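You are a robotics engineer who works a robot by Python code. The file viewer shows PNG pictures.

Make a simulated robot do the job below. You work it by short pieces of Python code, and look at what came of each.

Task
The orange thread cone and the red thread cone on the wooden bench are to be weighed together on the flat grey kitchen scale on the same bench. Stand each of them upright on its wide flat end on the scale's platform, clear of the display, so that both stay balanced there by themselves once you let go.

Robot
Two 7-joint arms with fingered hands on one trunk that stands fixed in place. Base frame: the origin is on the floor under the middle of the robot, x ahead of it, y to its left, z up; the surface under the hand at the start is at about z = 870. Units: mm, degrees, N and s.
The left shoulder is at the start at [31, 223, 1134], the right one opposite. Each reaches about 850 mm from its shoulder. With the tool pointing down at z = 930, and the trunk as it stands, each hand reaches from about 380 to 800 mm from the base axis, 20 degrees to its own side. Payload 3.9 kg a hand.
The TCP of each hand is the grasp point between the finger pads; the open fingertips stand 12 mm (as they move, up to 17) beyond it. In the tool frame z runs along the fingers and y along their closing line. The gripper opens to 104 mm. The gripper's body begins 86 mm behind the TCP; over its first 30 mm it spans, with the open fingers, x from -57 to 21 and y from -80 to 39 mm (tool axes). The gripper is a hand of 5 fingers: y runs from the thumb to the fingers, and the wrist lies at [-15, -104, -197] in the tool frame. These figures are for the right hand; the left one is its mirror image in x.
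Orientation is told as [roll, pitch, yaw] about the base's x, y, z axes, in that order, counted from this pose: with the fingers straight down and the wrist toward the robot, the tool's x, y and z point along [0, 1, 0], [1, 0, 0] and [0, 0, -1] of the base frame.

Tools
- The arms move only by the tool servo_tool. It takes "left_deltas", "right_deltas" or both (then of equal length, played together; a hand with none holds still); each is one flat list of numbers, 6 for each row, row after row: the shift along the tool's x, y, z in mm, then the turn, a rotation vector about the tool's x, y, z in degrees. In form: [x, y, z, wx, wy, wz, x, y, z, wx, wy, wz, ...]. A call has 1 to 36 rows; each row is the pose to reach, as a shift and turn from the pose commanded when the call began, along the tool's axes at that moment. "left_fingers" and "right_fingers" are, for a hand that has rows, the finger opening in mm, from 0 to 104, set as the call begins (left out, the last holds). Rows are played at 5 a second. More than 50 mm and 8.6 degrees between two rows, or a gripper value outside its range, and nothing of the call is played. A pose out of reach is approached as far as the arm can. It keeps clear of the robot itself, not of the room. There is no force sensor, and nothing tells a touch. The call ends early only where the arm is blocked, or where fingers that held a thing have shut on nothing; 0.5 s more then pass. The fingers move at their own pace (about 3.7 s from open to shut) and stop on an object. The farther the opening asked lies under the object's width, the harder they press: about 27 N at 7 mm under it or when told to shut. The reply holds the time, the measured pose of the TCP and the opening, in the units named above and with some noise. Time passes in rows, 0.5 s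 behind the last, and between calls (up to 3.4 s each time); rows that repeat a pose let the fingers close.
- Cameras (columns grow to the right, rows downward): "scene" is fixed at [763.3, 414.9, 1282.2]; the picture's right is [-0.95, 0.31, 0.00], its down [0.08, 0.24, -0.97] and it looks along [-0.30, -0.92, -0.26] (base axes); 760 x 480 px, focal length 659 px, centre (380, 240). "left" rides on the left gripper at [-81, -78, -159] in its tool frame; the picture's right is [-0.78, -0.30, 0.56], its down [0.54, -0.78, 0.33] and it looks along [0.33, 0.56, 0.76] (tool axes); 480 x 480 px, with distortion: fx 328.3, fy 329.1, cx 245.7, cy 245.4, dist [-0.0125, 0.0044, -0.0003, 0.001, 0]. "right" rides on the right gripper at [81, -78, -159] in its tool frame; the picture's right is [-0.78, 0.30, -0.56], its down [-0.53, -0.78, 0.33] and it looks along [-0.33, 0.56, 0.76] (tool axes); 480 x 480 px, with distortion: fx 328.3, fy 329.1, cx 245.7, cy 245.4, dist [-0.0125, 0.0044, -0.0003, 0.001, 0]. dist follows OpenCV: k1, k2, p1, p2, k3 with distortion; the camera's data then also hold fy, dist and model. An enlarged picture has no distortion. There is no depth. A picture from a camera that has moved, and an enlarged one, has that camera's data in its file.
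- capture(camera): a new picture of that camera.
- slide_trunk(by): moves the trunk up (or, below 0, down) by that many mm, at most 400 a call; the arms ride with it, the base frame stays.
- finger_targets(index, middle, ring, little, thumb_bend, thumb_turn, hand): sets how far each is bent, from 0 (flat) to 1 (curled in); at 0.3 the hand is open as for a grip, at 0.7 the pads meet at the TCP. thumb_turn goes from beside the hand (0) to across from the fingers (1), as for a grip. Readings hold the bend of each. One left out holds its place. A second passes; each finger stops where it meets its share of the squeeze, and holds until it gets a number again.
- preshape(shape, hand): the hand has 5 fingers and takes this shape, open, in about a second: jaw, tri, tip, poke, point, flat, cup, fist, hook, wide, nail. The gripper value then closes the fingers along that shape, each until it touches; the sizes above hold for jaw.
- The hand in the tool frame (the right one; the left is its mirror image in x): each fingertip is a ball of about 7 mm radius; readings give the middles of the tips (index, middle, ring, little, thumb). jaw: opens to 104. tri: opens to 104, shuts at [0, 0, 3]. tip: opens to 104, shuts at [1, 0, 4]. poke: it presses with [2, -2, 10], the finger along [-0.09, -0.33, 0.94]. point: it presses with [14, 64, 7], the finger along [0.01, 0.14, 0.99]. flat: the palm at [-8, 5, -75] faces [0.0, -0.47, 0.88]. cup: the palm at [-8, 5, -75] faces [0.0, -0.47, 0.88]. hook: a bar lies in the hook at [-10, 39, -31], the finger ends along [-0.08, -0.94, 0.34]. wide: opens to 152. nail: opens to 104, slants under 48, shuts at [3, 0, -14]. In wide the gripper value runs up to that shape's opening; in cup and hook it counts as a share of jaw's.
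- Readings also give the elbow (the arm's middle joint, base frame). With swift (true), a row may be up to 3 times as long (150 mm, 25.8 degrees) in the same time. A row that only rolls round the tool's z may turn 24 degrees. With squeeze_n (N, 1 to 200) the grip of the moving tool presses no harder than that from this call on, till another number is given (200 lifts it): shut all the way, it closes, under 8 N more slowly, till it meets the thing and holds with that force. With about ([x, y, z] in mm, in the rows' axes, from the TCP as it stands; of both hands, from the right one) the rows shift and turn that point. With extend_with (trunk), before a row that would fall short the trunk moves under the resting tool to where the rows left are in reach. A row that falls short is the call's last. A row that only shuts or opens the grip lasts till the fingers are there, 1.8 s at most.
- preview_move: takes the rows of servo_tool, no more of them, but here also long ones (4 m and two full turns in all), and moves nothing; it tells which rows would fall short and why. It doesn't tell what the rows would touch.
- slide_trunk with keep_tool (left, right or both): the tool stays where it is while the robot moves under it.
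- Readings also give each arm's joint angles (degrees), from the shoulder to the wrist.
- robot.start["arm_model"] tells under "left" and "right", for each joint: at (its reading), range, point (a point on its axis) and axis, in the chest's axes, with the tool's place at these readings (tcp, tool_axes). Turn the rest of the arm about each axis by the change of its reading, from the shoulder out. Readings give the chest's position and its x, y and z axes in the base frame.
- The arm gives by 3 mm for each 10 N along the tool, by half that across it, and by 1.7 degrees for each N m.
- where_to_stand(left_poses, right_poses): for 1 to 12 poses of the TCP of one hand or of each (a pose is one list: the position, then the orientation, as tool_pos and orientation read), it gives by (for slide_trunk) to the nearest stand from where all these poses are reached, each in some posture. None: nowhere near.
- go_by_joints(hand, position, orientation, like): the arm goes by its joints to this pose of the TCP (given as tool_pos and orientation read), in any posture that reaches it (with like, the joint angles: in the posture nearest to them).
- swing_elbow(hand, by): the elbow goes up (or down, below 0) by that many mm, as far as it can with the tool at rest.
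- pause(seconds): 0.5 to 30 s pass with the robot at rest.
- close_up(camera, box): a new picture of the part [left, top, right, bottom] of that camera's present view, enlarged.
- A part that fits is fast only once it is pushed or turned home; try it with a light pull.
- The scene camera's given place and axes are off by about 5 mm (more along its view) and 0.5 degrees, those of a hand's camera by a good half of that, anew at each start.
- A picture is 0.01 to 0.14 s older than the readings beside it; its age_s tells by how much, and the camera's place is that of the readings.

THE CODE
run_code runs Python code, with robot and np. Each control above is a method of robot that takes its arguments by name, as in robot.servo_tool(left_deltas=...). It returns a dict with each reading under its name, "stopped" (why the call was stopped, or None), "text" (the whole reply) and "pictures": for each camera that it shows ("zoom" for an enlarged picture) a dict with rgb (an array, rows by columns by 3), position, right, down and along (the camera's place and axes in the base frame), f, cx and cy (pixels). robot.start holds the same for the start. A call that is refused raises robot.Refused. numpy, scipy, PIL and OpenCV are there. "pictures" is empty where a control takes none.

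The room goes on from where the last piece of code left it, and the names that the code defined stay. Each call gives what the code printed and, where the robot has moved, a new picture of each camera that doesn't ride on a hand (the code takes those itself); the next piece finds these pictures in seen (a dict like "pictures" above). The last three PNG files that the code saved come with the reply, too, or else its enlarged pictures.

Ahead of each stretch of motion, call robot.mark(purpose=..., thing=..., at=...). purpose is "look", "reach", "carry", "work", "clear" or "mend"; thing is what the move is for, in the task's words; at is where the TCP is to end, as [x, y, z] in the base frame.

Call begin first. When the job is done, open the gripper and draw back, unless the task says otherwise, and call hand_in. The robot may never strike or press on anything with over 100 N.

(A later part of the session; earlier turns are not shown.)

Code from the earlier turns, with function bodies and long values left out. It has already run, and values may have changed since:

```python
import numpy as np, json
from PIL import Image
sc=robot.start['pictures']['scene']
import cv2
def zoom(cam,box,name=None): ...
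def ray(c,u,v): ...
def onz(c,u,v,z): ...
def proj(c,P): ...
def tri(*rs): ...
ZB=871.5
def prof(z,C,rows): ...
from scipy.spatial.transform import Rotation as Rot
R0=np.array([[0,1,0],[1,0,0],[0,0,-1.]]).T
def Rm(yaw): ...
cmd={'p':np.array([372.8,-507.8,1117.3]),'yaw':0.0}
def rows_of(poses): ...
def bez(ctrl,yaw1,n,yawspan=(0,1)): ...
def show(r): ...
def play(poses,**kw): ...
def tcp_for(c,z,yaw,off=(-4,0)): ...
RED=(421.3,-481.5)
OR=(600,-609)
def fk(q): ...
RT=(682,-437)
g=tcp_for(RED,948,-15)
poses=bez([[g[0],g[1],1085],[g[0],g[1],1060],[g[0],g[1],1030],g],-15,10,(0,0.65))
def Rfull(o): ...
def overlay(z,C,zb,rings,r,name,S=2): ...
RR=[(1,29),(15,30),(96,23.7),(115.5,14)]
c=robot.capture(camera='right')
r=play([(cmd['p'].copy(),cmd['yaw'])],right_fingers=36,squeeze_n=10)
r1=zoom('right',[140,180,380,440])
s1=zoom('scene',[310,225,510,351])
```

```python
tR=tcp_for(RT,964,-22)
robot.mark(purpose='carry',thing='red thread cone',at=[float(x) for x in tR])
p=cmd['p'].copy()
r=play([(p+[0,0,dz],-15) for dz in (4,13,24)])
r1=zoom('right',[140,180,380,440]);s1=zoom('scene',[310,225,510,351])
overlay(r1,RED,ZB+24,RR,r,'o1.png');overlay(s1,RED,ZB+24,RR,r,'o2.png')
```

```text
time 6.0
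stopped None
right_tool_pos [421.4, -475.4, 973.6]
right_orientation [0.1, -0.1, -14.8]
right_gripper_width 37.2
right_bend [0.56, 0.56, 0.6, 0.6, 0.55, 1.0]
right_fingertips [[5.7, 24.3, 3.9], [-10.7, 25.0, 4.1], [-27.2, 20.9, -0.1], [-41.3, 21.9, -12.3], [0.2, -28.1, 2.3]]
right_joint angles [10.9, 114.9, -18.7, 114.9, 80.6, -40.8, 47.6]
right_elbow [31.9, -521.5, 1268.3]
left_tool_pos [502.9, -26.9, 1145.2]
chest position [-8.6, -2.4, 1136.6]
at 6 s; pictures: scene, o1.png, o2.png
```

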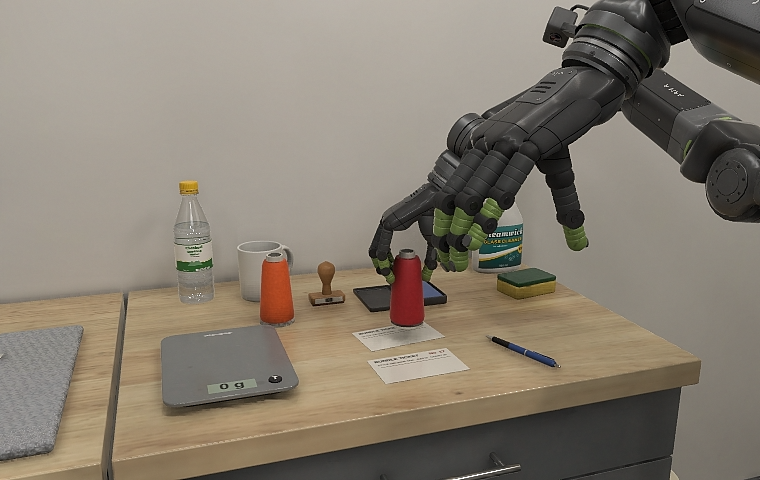

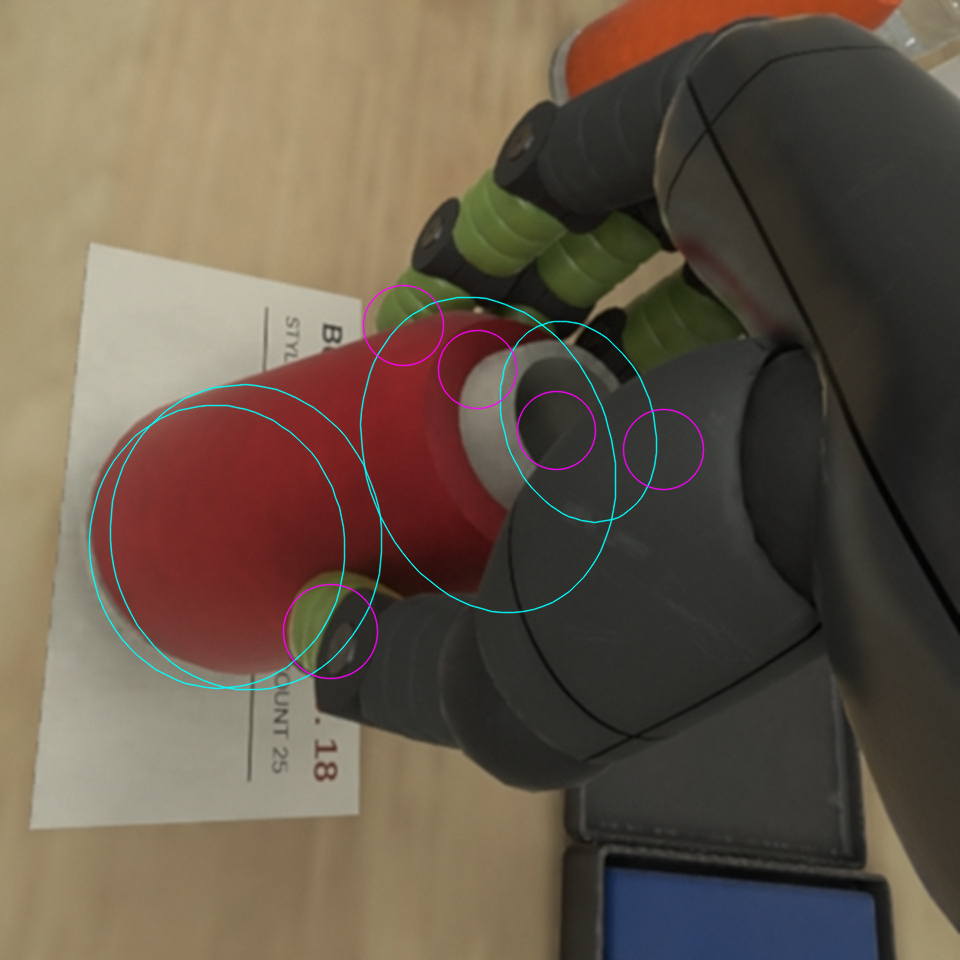

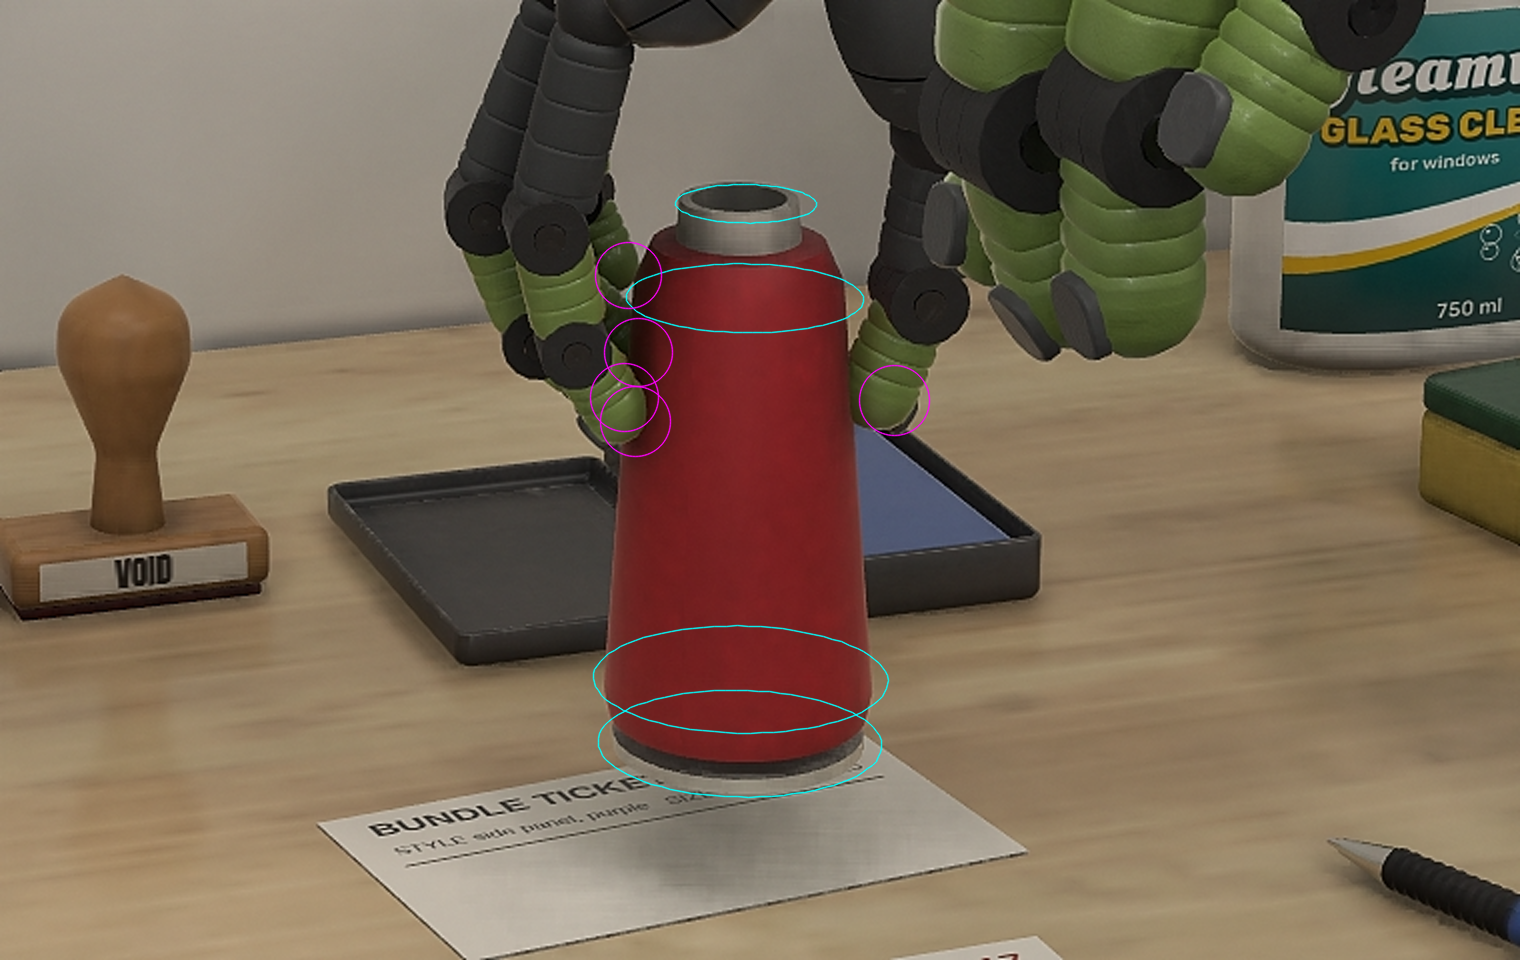

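```python
p=cmd['p'].copy()
poses=bez([p+[10,2,35],[tR[0]-20,tR[1]-3,1005],[tR[0],tR[1],1010],[tR[0],tR[1],973]],-22,13,(0.05,0.9))
for q,y in poses: print(q,round(y,1))
pv=robot.preview_move(right_deltas=rows_of(poses))['text'];print(pv)
assert pv.startswith('every')
r=play(poses)
r1=zoom('right',[60,130,380,450]);s1=zoom('scene',[120,250,390,420])
overlay(r1,RT,ZB+25,RR,r,'o1.png');overlay(s1,RT,ZB+25,RR,r,'o2.png')
```

```text
[ 424.3 -477.3  975.6] -15.0
[ 434.3 -475.5  982.4] -15.1
[ 452.6 -472.3  988.5] -15.6
[ 477.6 -468.   993.6] -16.4
[ 507.6 -462.9  997.5] -17.2
[ 540.5 -457.3 1000.4] -18.2
[ 574.6 -451.5 1002.2] -19.2
[ 607.7 -446.  1002.7] -20.2
[ 637.8 -440.9 1001.6] -21.0
[ 663.1 -436.6  997.9] -21.8
[ 679.8 -433.9  988.7] -22.0
[ 683.4 -433.3  977.2] -22.0
[ 683.5 -433.3  973. ] -22.0
every row is in reach
right fingertips at the last pose, as now bent (base frame): [[708.0, -436.0, 970.0], [702.0, -452.0, 970.0], [691.0, -465.0, 974.0], [687.0, -479.0, 986.0], [657.0, -422.0, 971.0]]
time 9.2
stopped None
right_tool_pos [683.2, -432.7, 975.7]
right_orientation [0.1, -0.1, -21.9]
right_gripper_width 35.2
right_bend [0.57, 0.56, 0.62, 0.62, 0.54, 1.0]
right_fingertips [[6.3, 24.0, 3.8], [-10.7, 25.5, 5.5], [-28.0, 16.8, -0.9], [-41.8, 19.5, -11.9], [0.1, -31.1, 2.6]]
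right_joint angles [-58.9, 145.0, 33.6, 54.7, 110.6, -41.5, 36.4]
right_elbow [281.2, -400.8, 1243.4]
left_tool_pos [503.0, -27.2, 1145.3]
chest position [-6.8, -1.8, 1136.5]
at 9 s; pictures: scene, o1.png, o2.png
```

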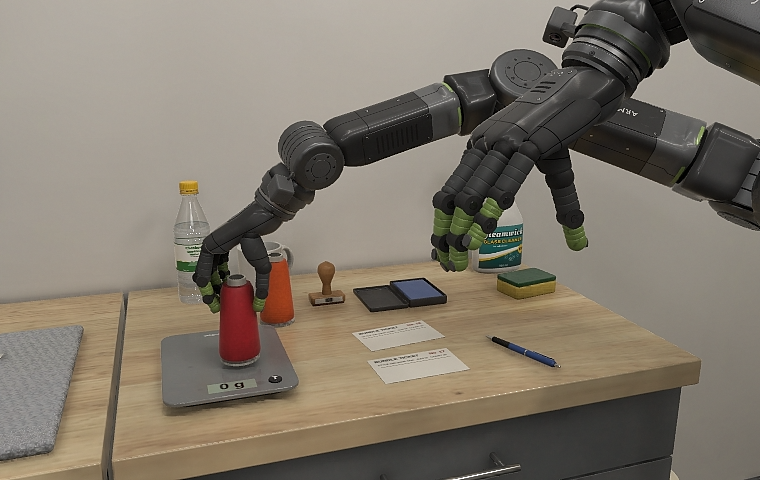

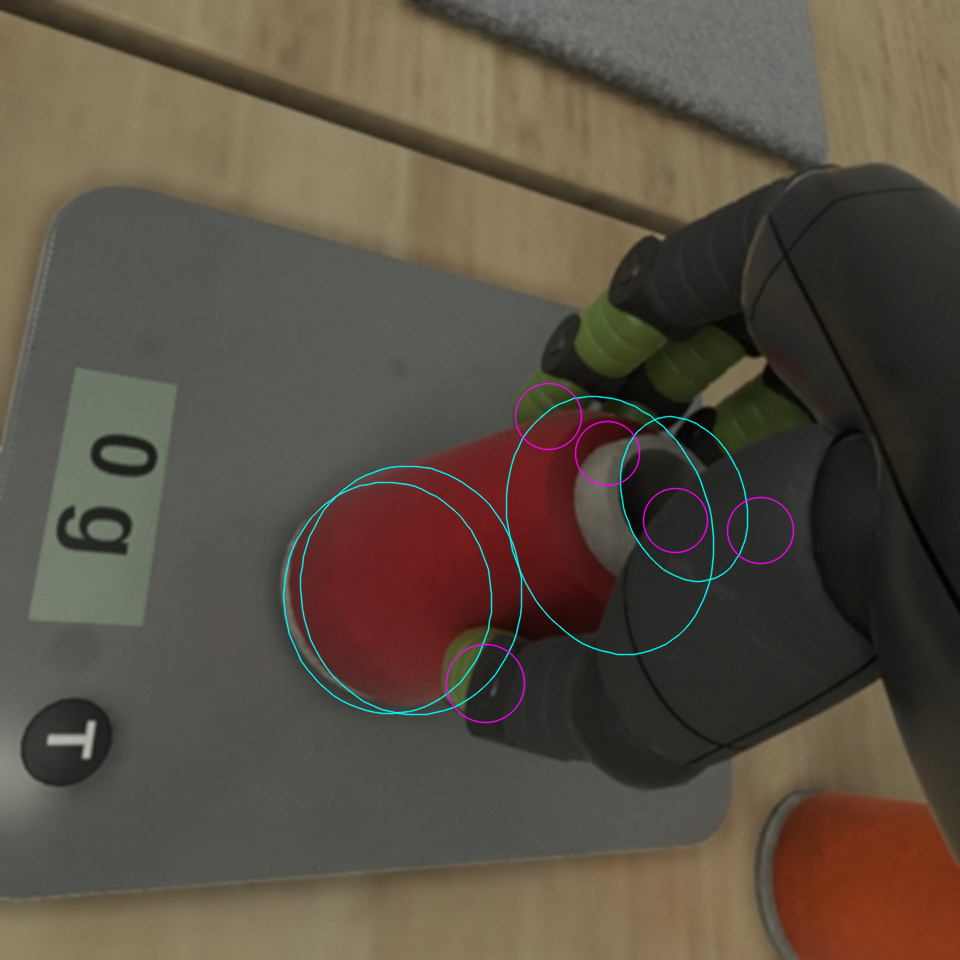

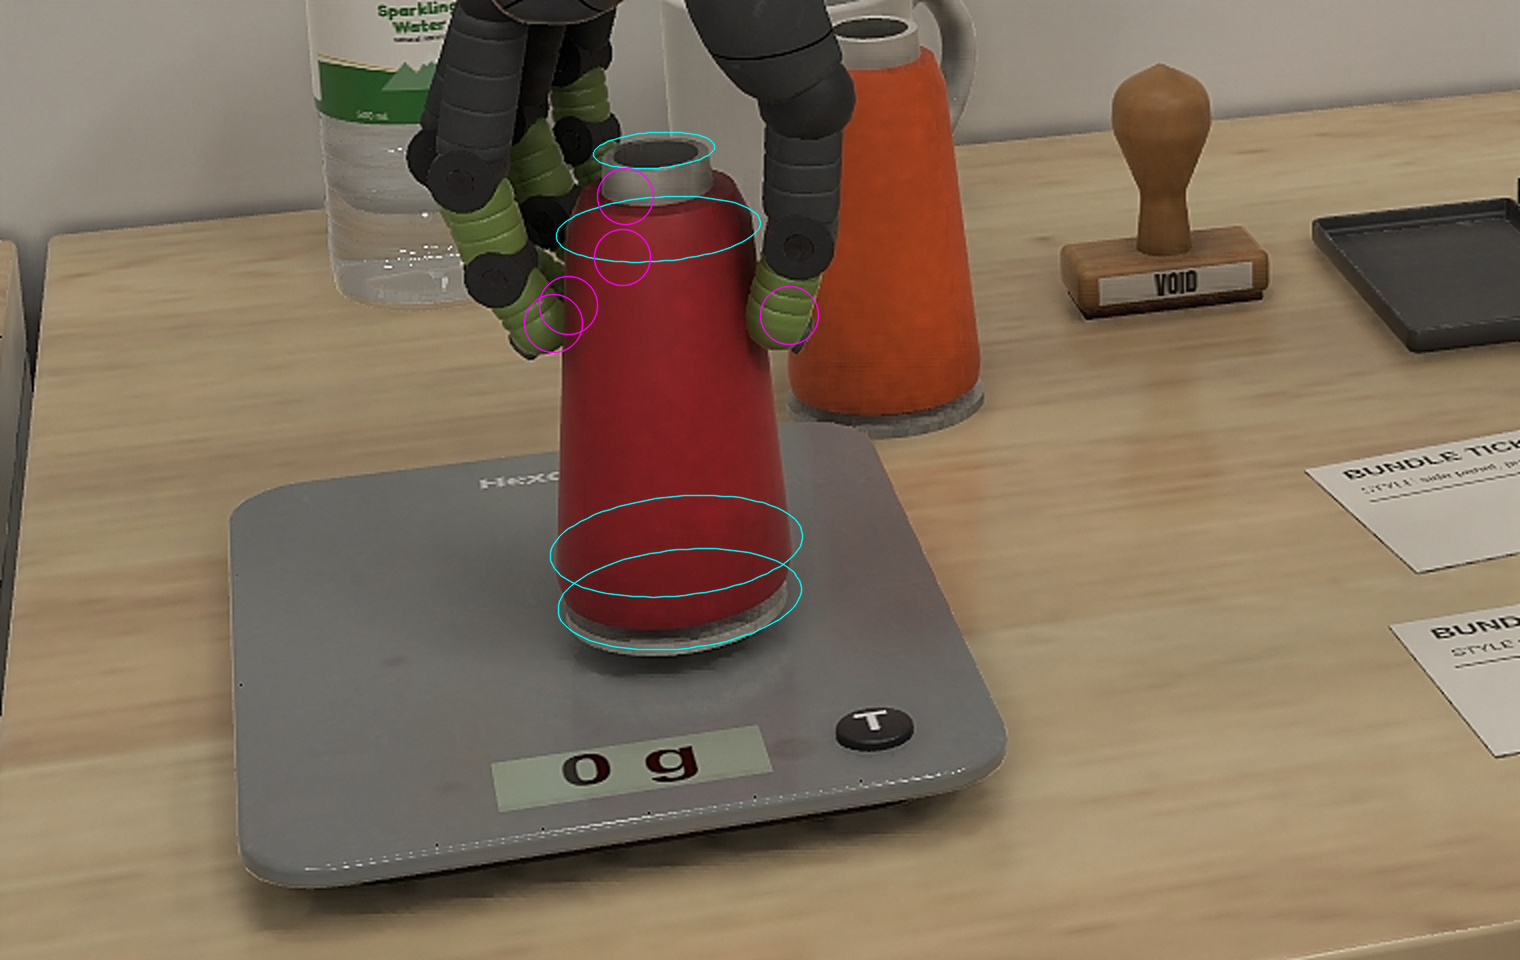

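```python
rA=r1
p=cmd['p'].copy()
poses=[(p+[0,0,-dz],-22) for dz in (3.5,7,9,9.8)]
pv=robot.preview_move(right_deltas=rows_of(poses))['text'];print(pv)
assert pv.startswith('every')
r=play(poses)
r1=zoom('right',[60,130,410,480]);s1=zoom('scene',[120,250,390,420])
overlay(r1,RT,888,RR,r,'o1.png');overlay(s1,RT,888,RR,None,'o2.png')
```

```text
every row is in reach
right fingertips at the last pose, as now bent (base frame): [[707.0, -436.0, 961.0], [702.0, -452.0, 960.0], [689.0, -464.0, 965.0], [685.0, -479.0, 977.0], [654.0, -420.0, 962.0]]
time 10.6
stopped None
right_tool_pos [682.5, -431.5, 965.8]
right_orientation [0.1, -0.2, -21.9]
right_gripper_width 36.5
right_bend [0.57, 0.56, 0.62, 0.62, 0.55, 1.0]
right_fingertips [[6.3, 24.0, 3.8], [-11.0, 25.9, 4.4], [-28.0, 16.8, -0.9], [-41.8, 19.5, -11.9], [-0.2, -29.5, 3.3]]
right_joint angles [-59.4, 144.7, 33.2, 55.2, 110.0, -40.3, 37.1]
right_elbow [285.2, -403.0, 1240.4]
left_tool_pos [502.9, -26.8, 1145.2]
chest position [-7.2, -1.7, 1136.2]
at 11 s; pictures: scene, o1.png, o2.png
```

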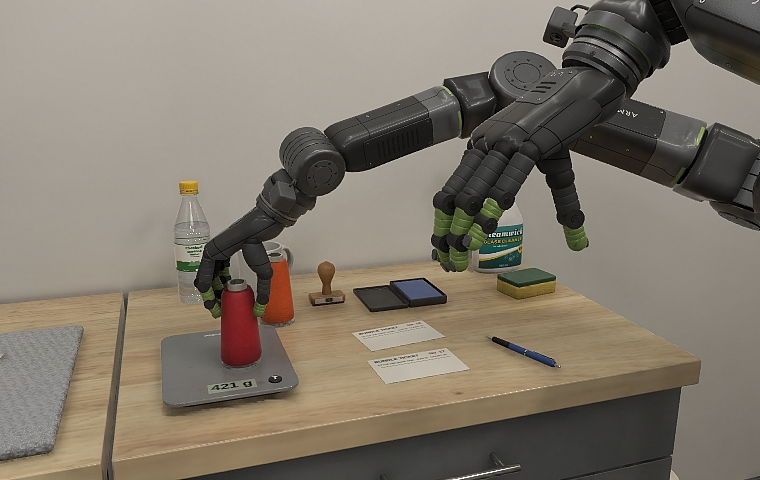

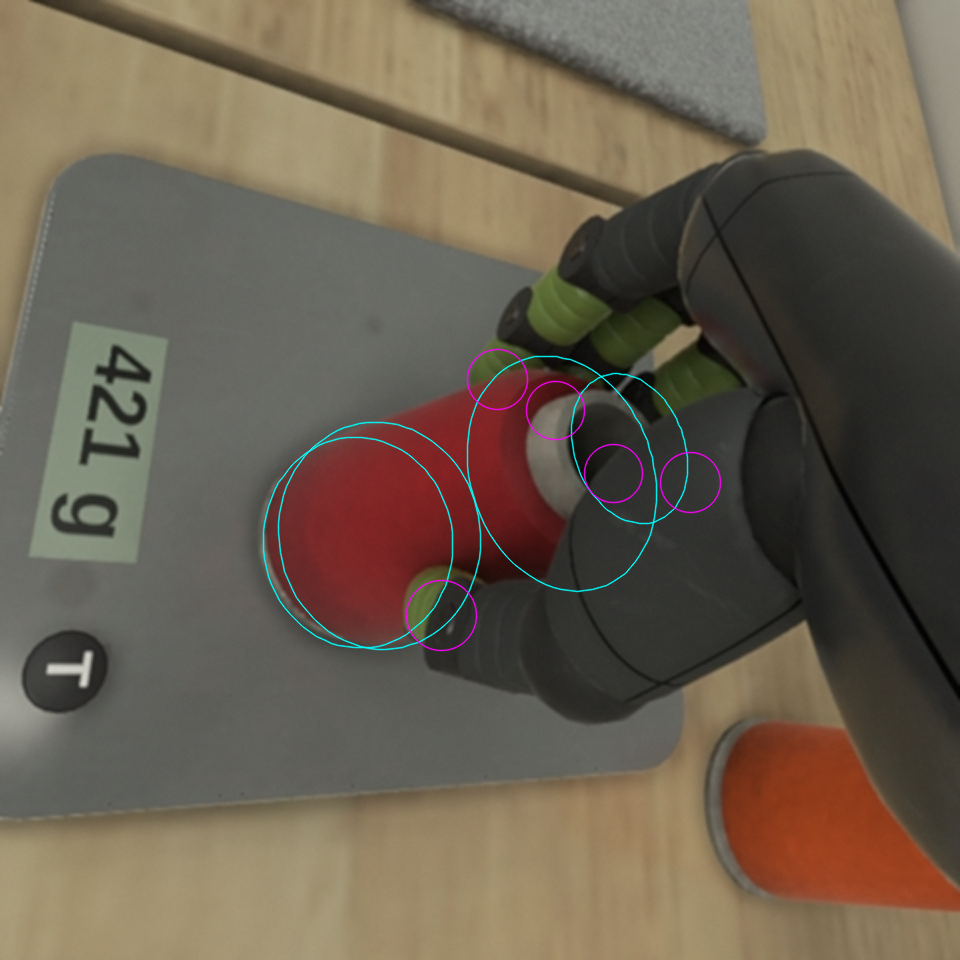

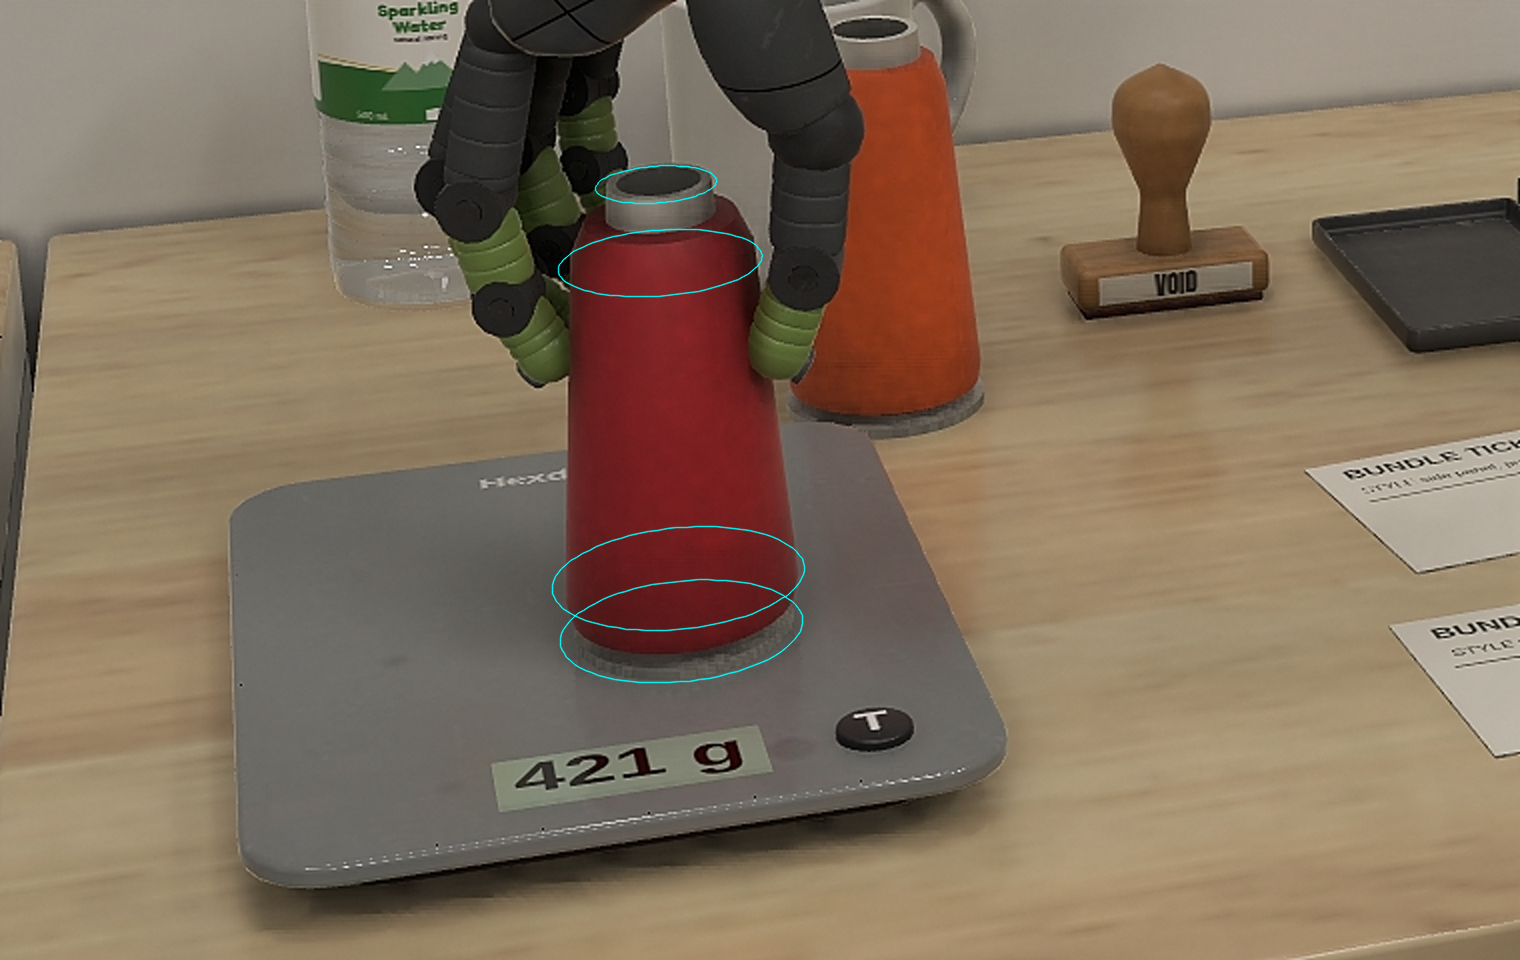

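```python
robot.mark(purpose='clear',thing='red thread cone',at=[float(cmd['p'][0]),float(cmd['p'][1]),1030.0])
r=play([(cmd['p'].copy(),cmd['yaw'])],right_fingers=82)
ORR=[(1,29),(4,29),(15,28.1),(96,21.1),(115.5,14)]
r1=zoom('right',[280,280,480,480])
overlay(r1,OR,ZB,ORR,None,'o1.png')
s1=zoom('scene',[120,250,390,420],'o2.png')
```

```text
time 12.2
stopped None
right_tool_pos [681.9, -433.3, 965.2]
right_orientation [0.1, -0.1, -21.9]
right_gripper_width 83.5
right_bend [0.38, 0.38, 0.38, 0.39, 0.38, 0.98]
right_fingertips [[5.9, 47.9, 3.7], [-11.1, 48.6, 3.9], [-27.6, 47.9, 1.0], [-42.3, 49.3, -15.2], [-0.9, -49.1, 3.8]]
right_joint angles [-59.4, 144.7, 33.1, 55.4, 109.9, -40.3, 37.2]
right_elbow [285.2, -403.0, 1240.4]
left_tool_pos [503.2, -27.9, 1145.7]
chest position [-7.1, -2.1, 1136.4]
at 12 s; pictures: scene, o1.png, o2.png
```

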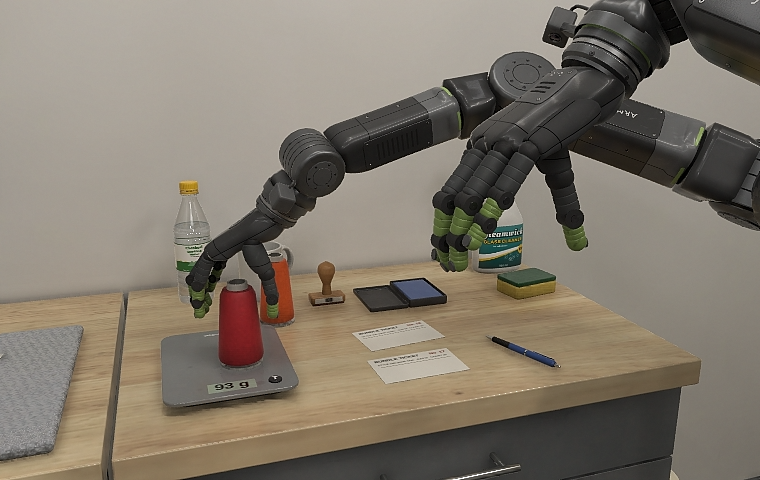

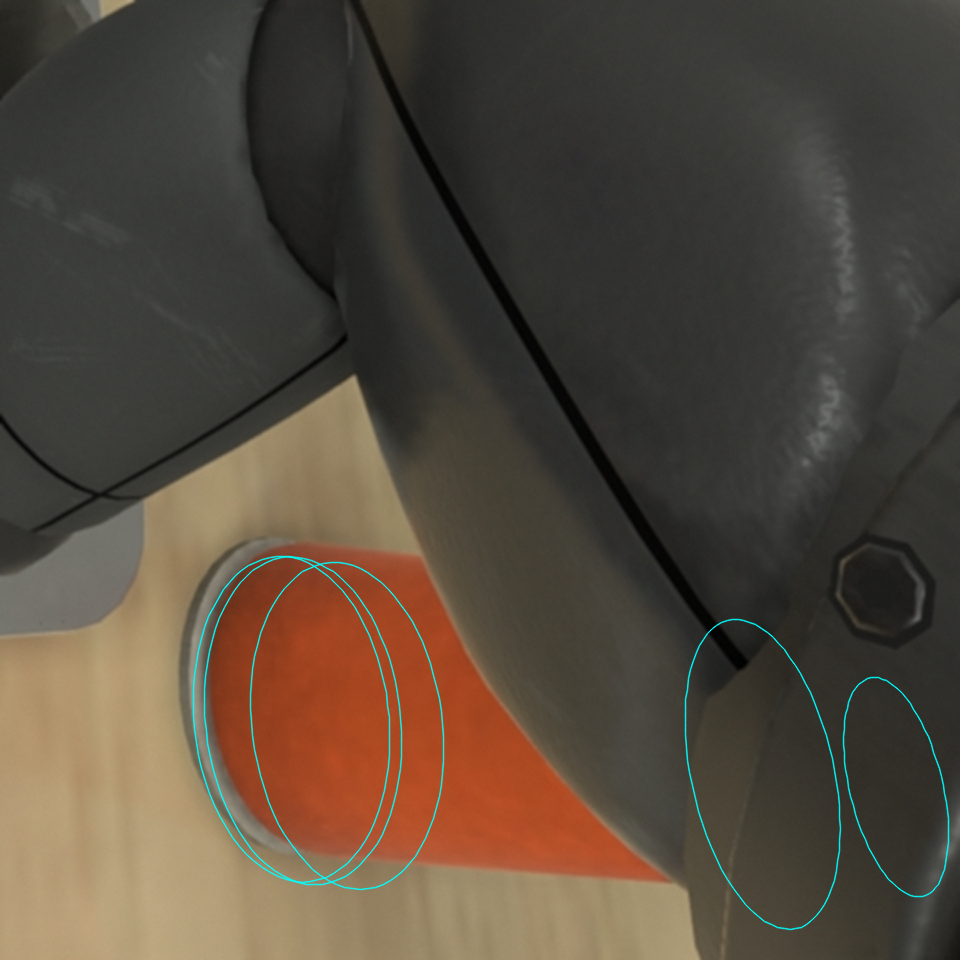

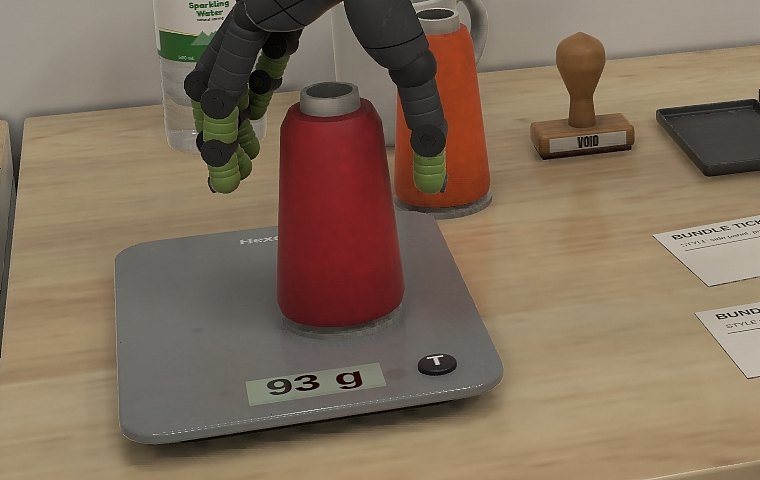

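```python
OR=(602,-607.5)
g=tcp_for(OR,947,-28)+np.array([0.7,0,0])
p=cmd['p'].copy()
poses=bez([[p[0],p[1],1030],[p[0]-3,p[1]-5,1062],[g[0]+3,g[1]+5,1050],[g[0],g[1],1015],g],-28,15,(0.2,0.8))
for q,y in poses: print(q,round(y,1))
pv=robot.preview_move(right_deltas=rows_of(poses))['text'];print(pv)
assert pv.startswith('every')
robot.mark(purpose='reach',thing='orange thread cone',at=[float(x) for x in g])
r=play(poses)
r1=zoom('right',[140,180,380,440]);s1=zoom('scene',[190,215,390,341])
overlay(r1,OR,ZB,ORR,r,'o1.png');overlay(s1,OR,ZB,ORR,r,'o2.png')
```

```text
[ 683.5 -433.3  966.4] -22.0
[ 683.4 -433.5  975.9] -22.0
[ 682.8 -434.8  991.2] -22.0
[ 679.9 -440.8 1010.5] -22.0
[ 672.5 -456.8 1027.7] -22.5
[ 661.5 -480.7 1037.1] -23.5
[ 649.  -507.8 1039.7] -24.5
[ 636.2 -535.6 1036.8] -25.5
[ 624.2 -561.8 1028.4] -26.5
[ 614.1 -583.6 1014.2] -27.5
[ 607.7 -597.4  994.7] -28.0
[ 605.2 -602.6  975. ] -28.0
[ 604.7 -603.8  959.7] -28.0
[ 604.6 -604.   950.2] -28.0
[ 604.6 -604.   947. ] -28.0
every row is in reach
right fingertips at the last pose, as now bent (base frame): [[649.0, -620.0, 944.0], [641.0, -635.0, 944.0], [633.0, -649.0, 947.0], [627.0, -664.0, 963.0], [560.0, -580.0, 945.0]]
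time 15.5
stopped None
right_tool_pos [604.9, -603.2, 949.5]
right_orientation [0.1, 0.0, -28.2]
right_gripper_width 83.2
right_bend [0.37, 0.38, 0.38, 0.4, 0.38, 0.98]
right_fingertips [[6.1, 50.1, 3.4], [-11.1, 48.6, 3.9], [-27.6, 47.9, 1.0], [-42.4, 48.0, -14.0], [-0.9, -49.1, 3.8]]
right_joint angles [-57.8, 127.2, 32.0, 52.2, 112.3, -39.3, 21.6]
right_elbow [221.5, -478.6, 1216.5]
left_tool_pos [503.2, -27.8, 1145.7]
chest position [-6.8, -1.5, 1137.9]
at 15 s; pictures: scene, o1.png, o2.png
```

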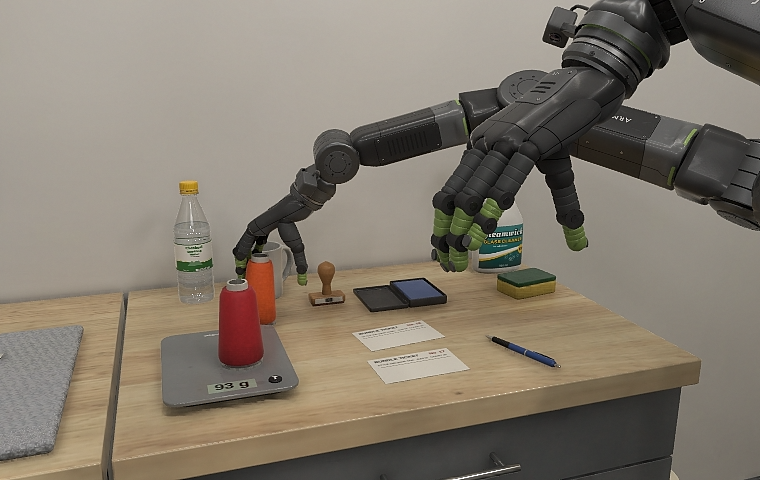

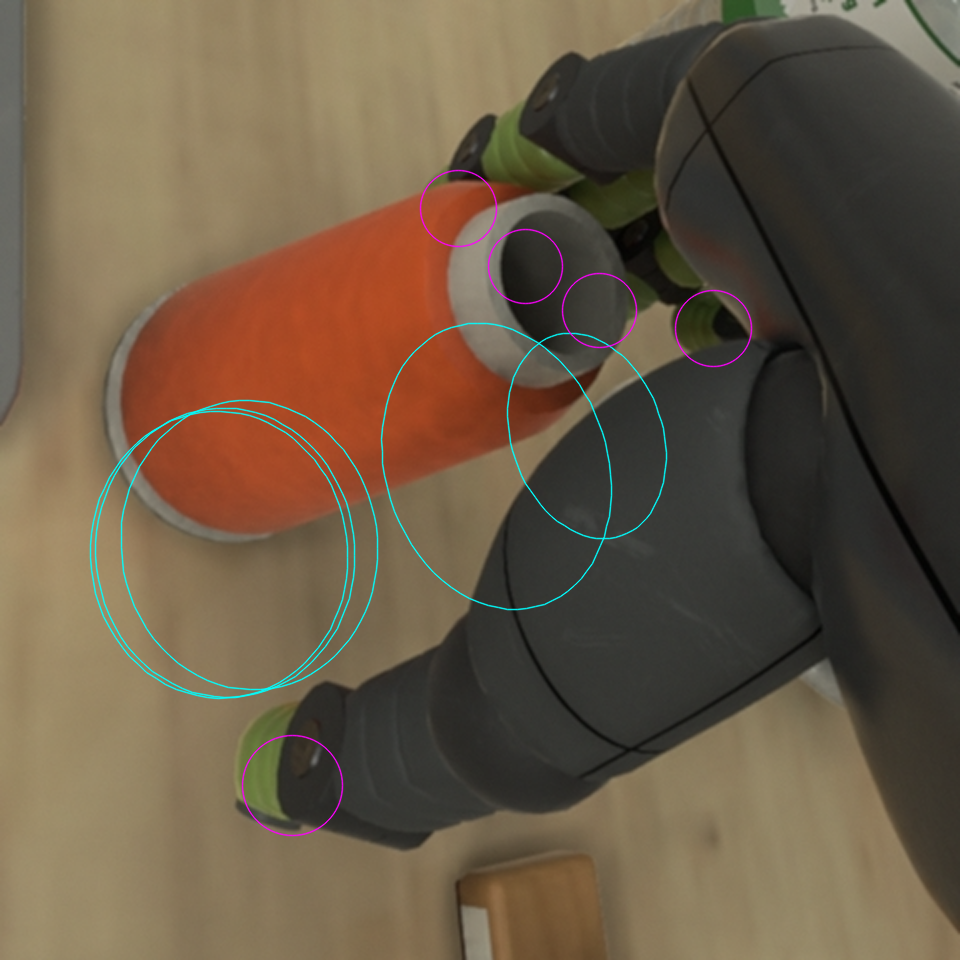

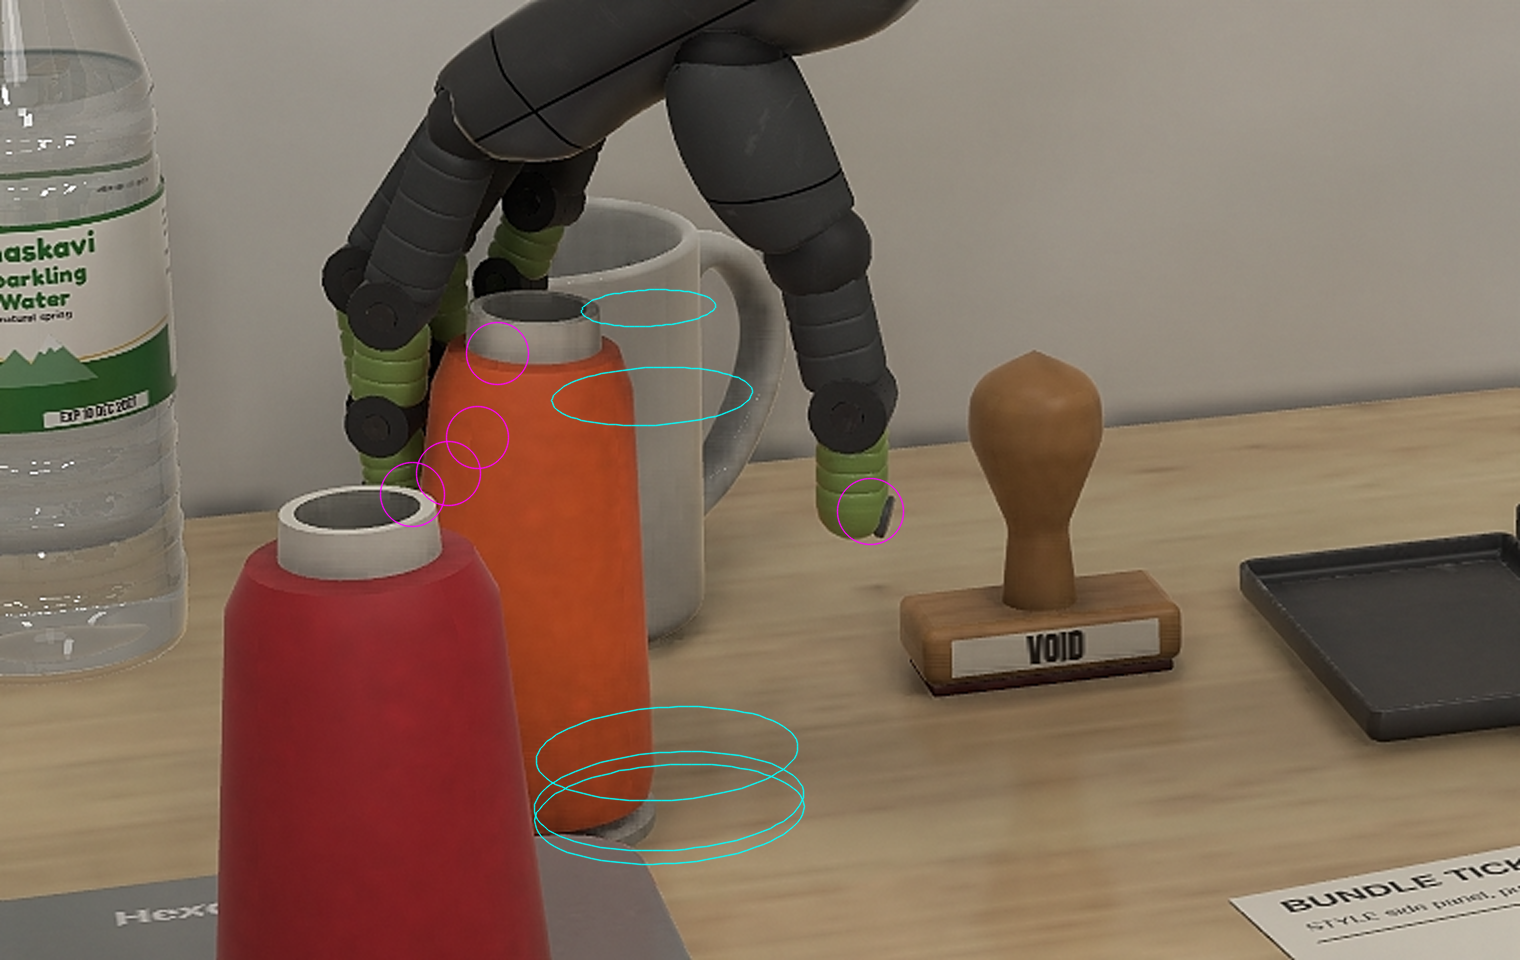

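```python
r2=zoom('right',[140,150,380,390]);s2=zoom('scene',[205,238,357,334])
Image.fromarray(r2['rgb']).resize((960,960),Image.BICUBIC).save('o1.png')
Image.fromarray(s2['rgb']).resize((1520,960),Image.BICUBIC).save('o2.png')
now=robot.capture(camera='scene')['pictures']['scene']
d=np.abs(now['rgb'].astype(int)-sc['rgb'].astype(int)).sum(2).clip(0,255).astype(np.uint8)
Image.fromarray(d).save('d.png')
print('top',tri(ray(r1,561/2,280/2),ray(s1,534/2,307/2)))
```

```text
top (array([ 624.9, -606.2,  988.6]), [np.float64(1.7158220033886065), np.float64(1.7158220033882643)])
at 15 s; pictures: o1.png, o2.png, d.png
```

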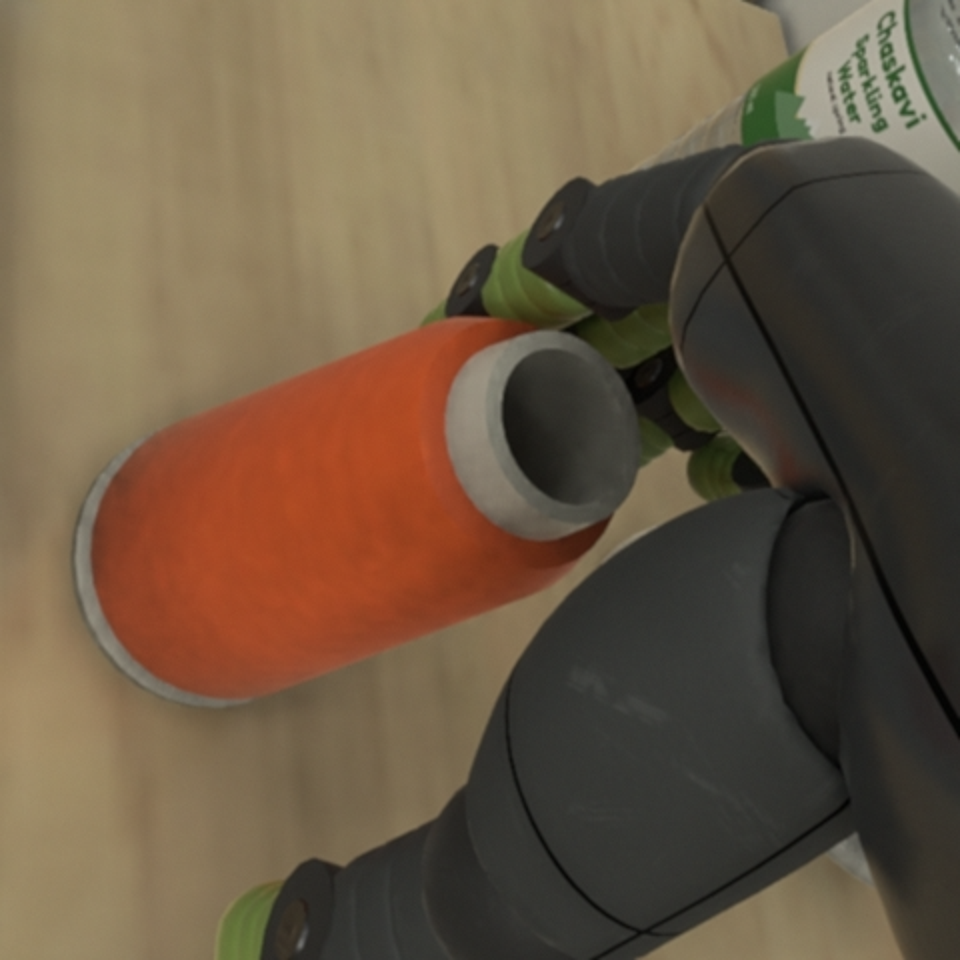

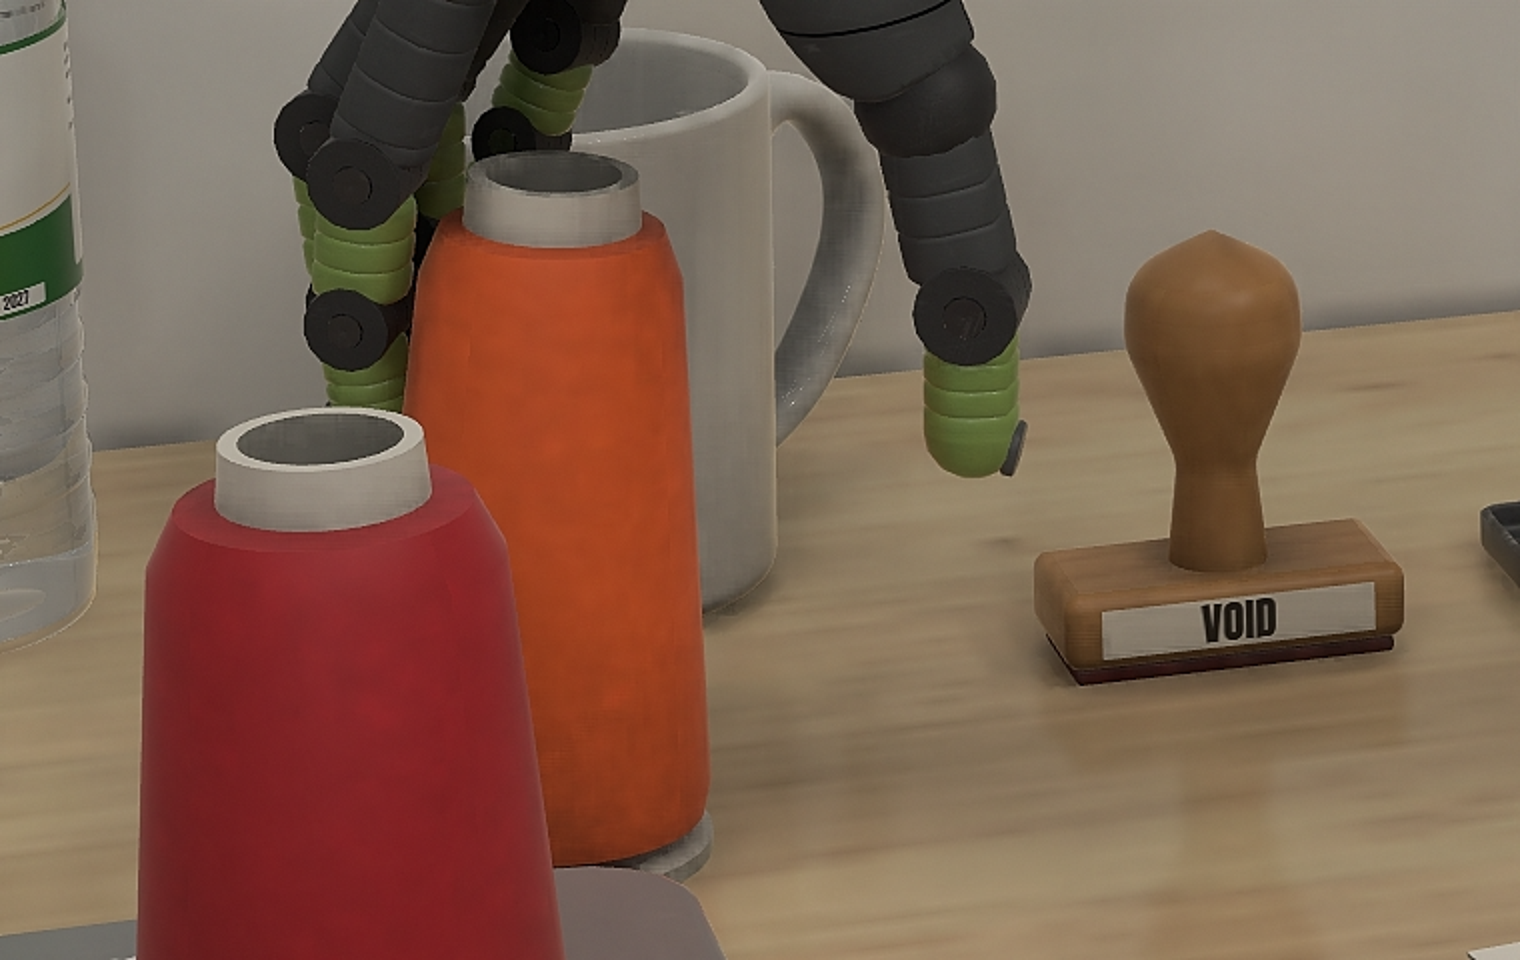

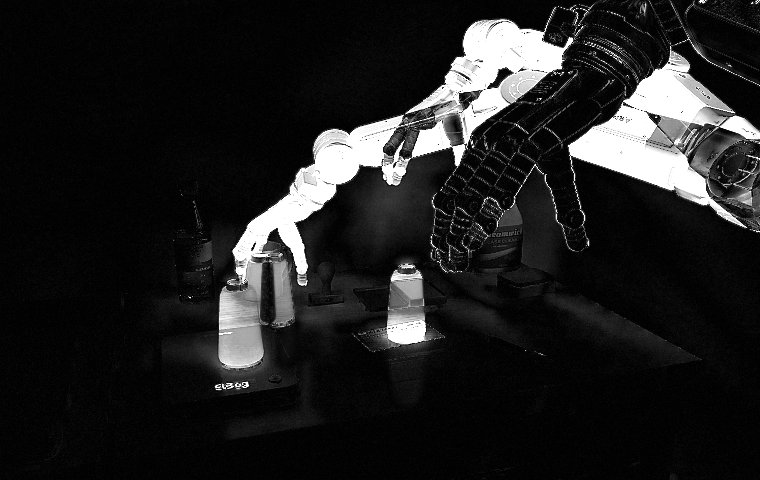

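```python
def circ(z,uv,zz,S=2):
    pts=np.array([onz(z,u/S,v/S,zz) for u,v in uv])
    A=np.c_[2*pts[:,:2],np.ones(len(pts))];s=np.linalg.lstsq(A,(pts[:,:2]**2).sum(1),rcond=None)[0]
    return s[:2],np.sqrt(s[2]+s[0]**2+s[1]**2)
c,rad=circ(r2,[(150,433),(110,462),(84,505),(73,560),(82,615),(115,665),(165,698),(215,708)],ZB+2.5)
print(c,rad, 'tool frame',Rm(-28).T@(np.r_[c,949]-np.array(r['right_tool_pos'])))
overlay(r2,c,ZB,ORR,None,'o1.png');overlay(s2,c,ZB,ORR,None,'o2.png')
```

```text
[ 631.4 -609.5] 28.480182502429816 tool frame [ 6.9 26.3  0.5]
at 15 s; pictures: o1.png, o2.png
```

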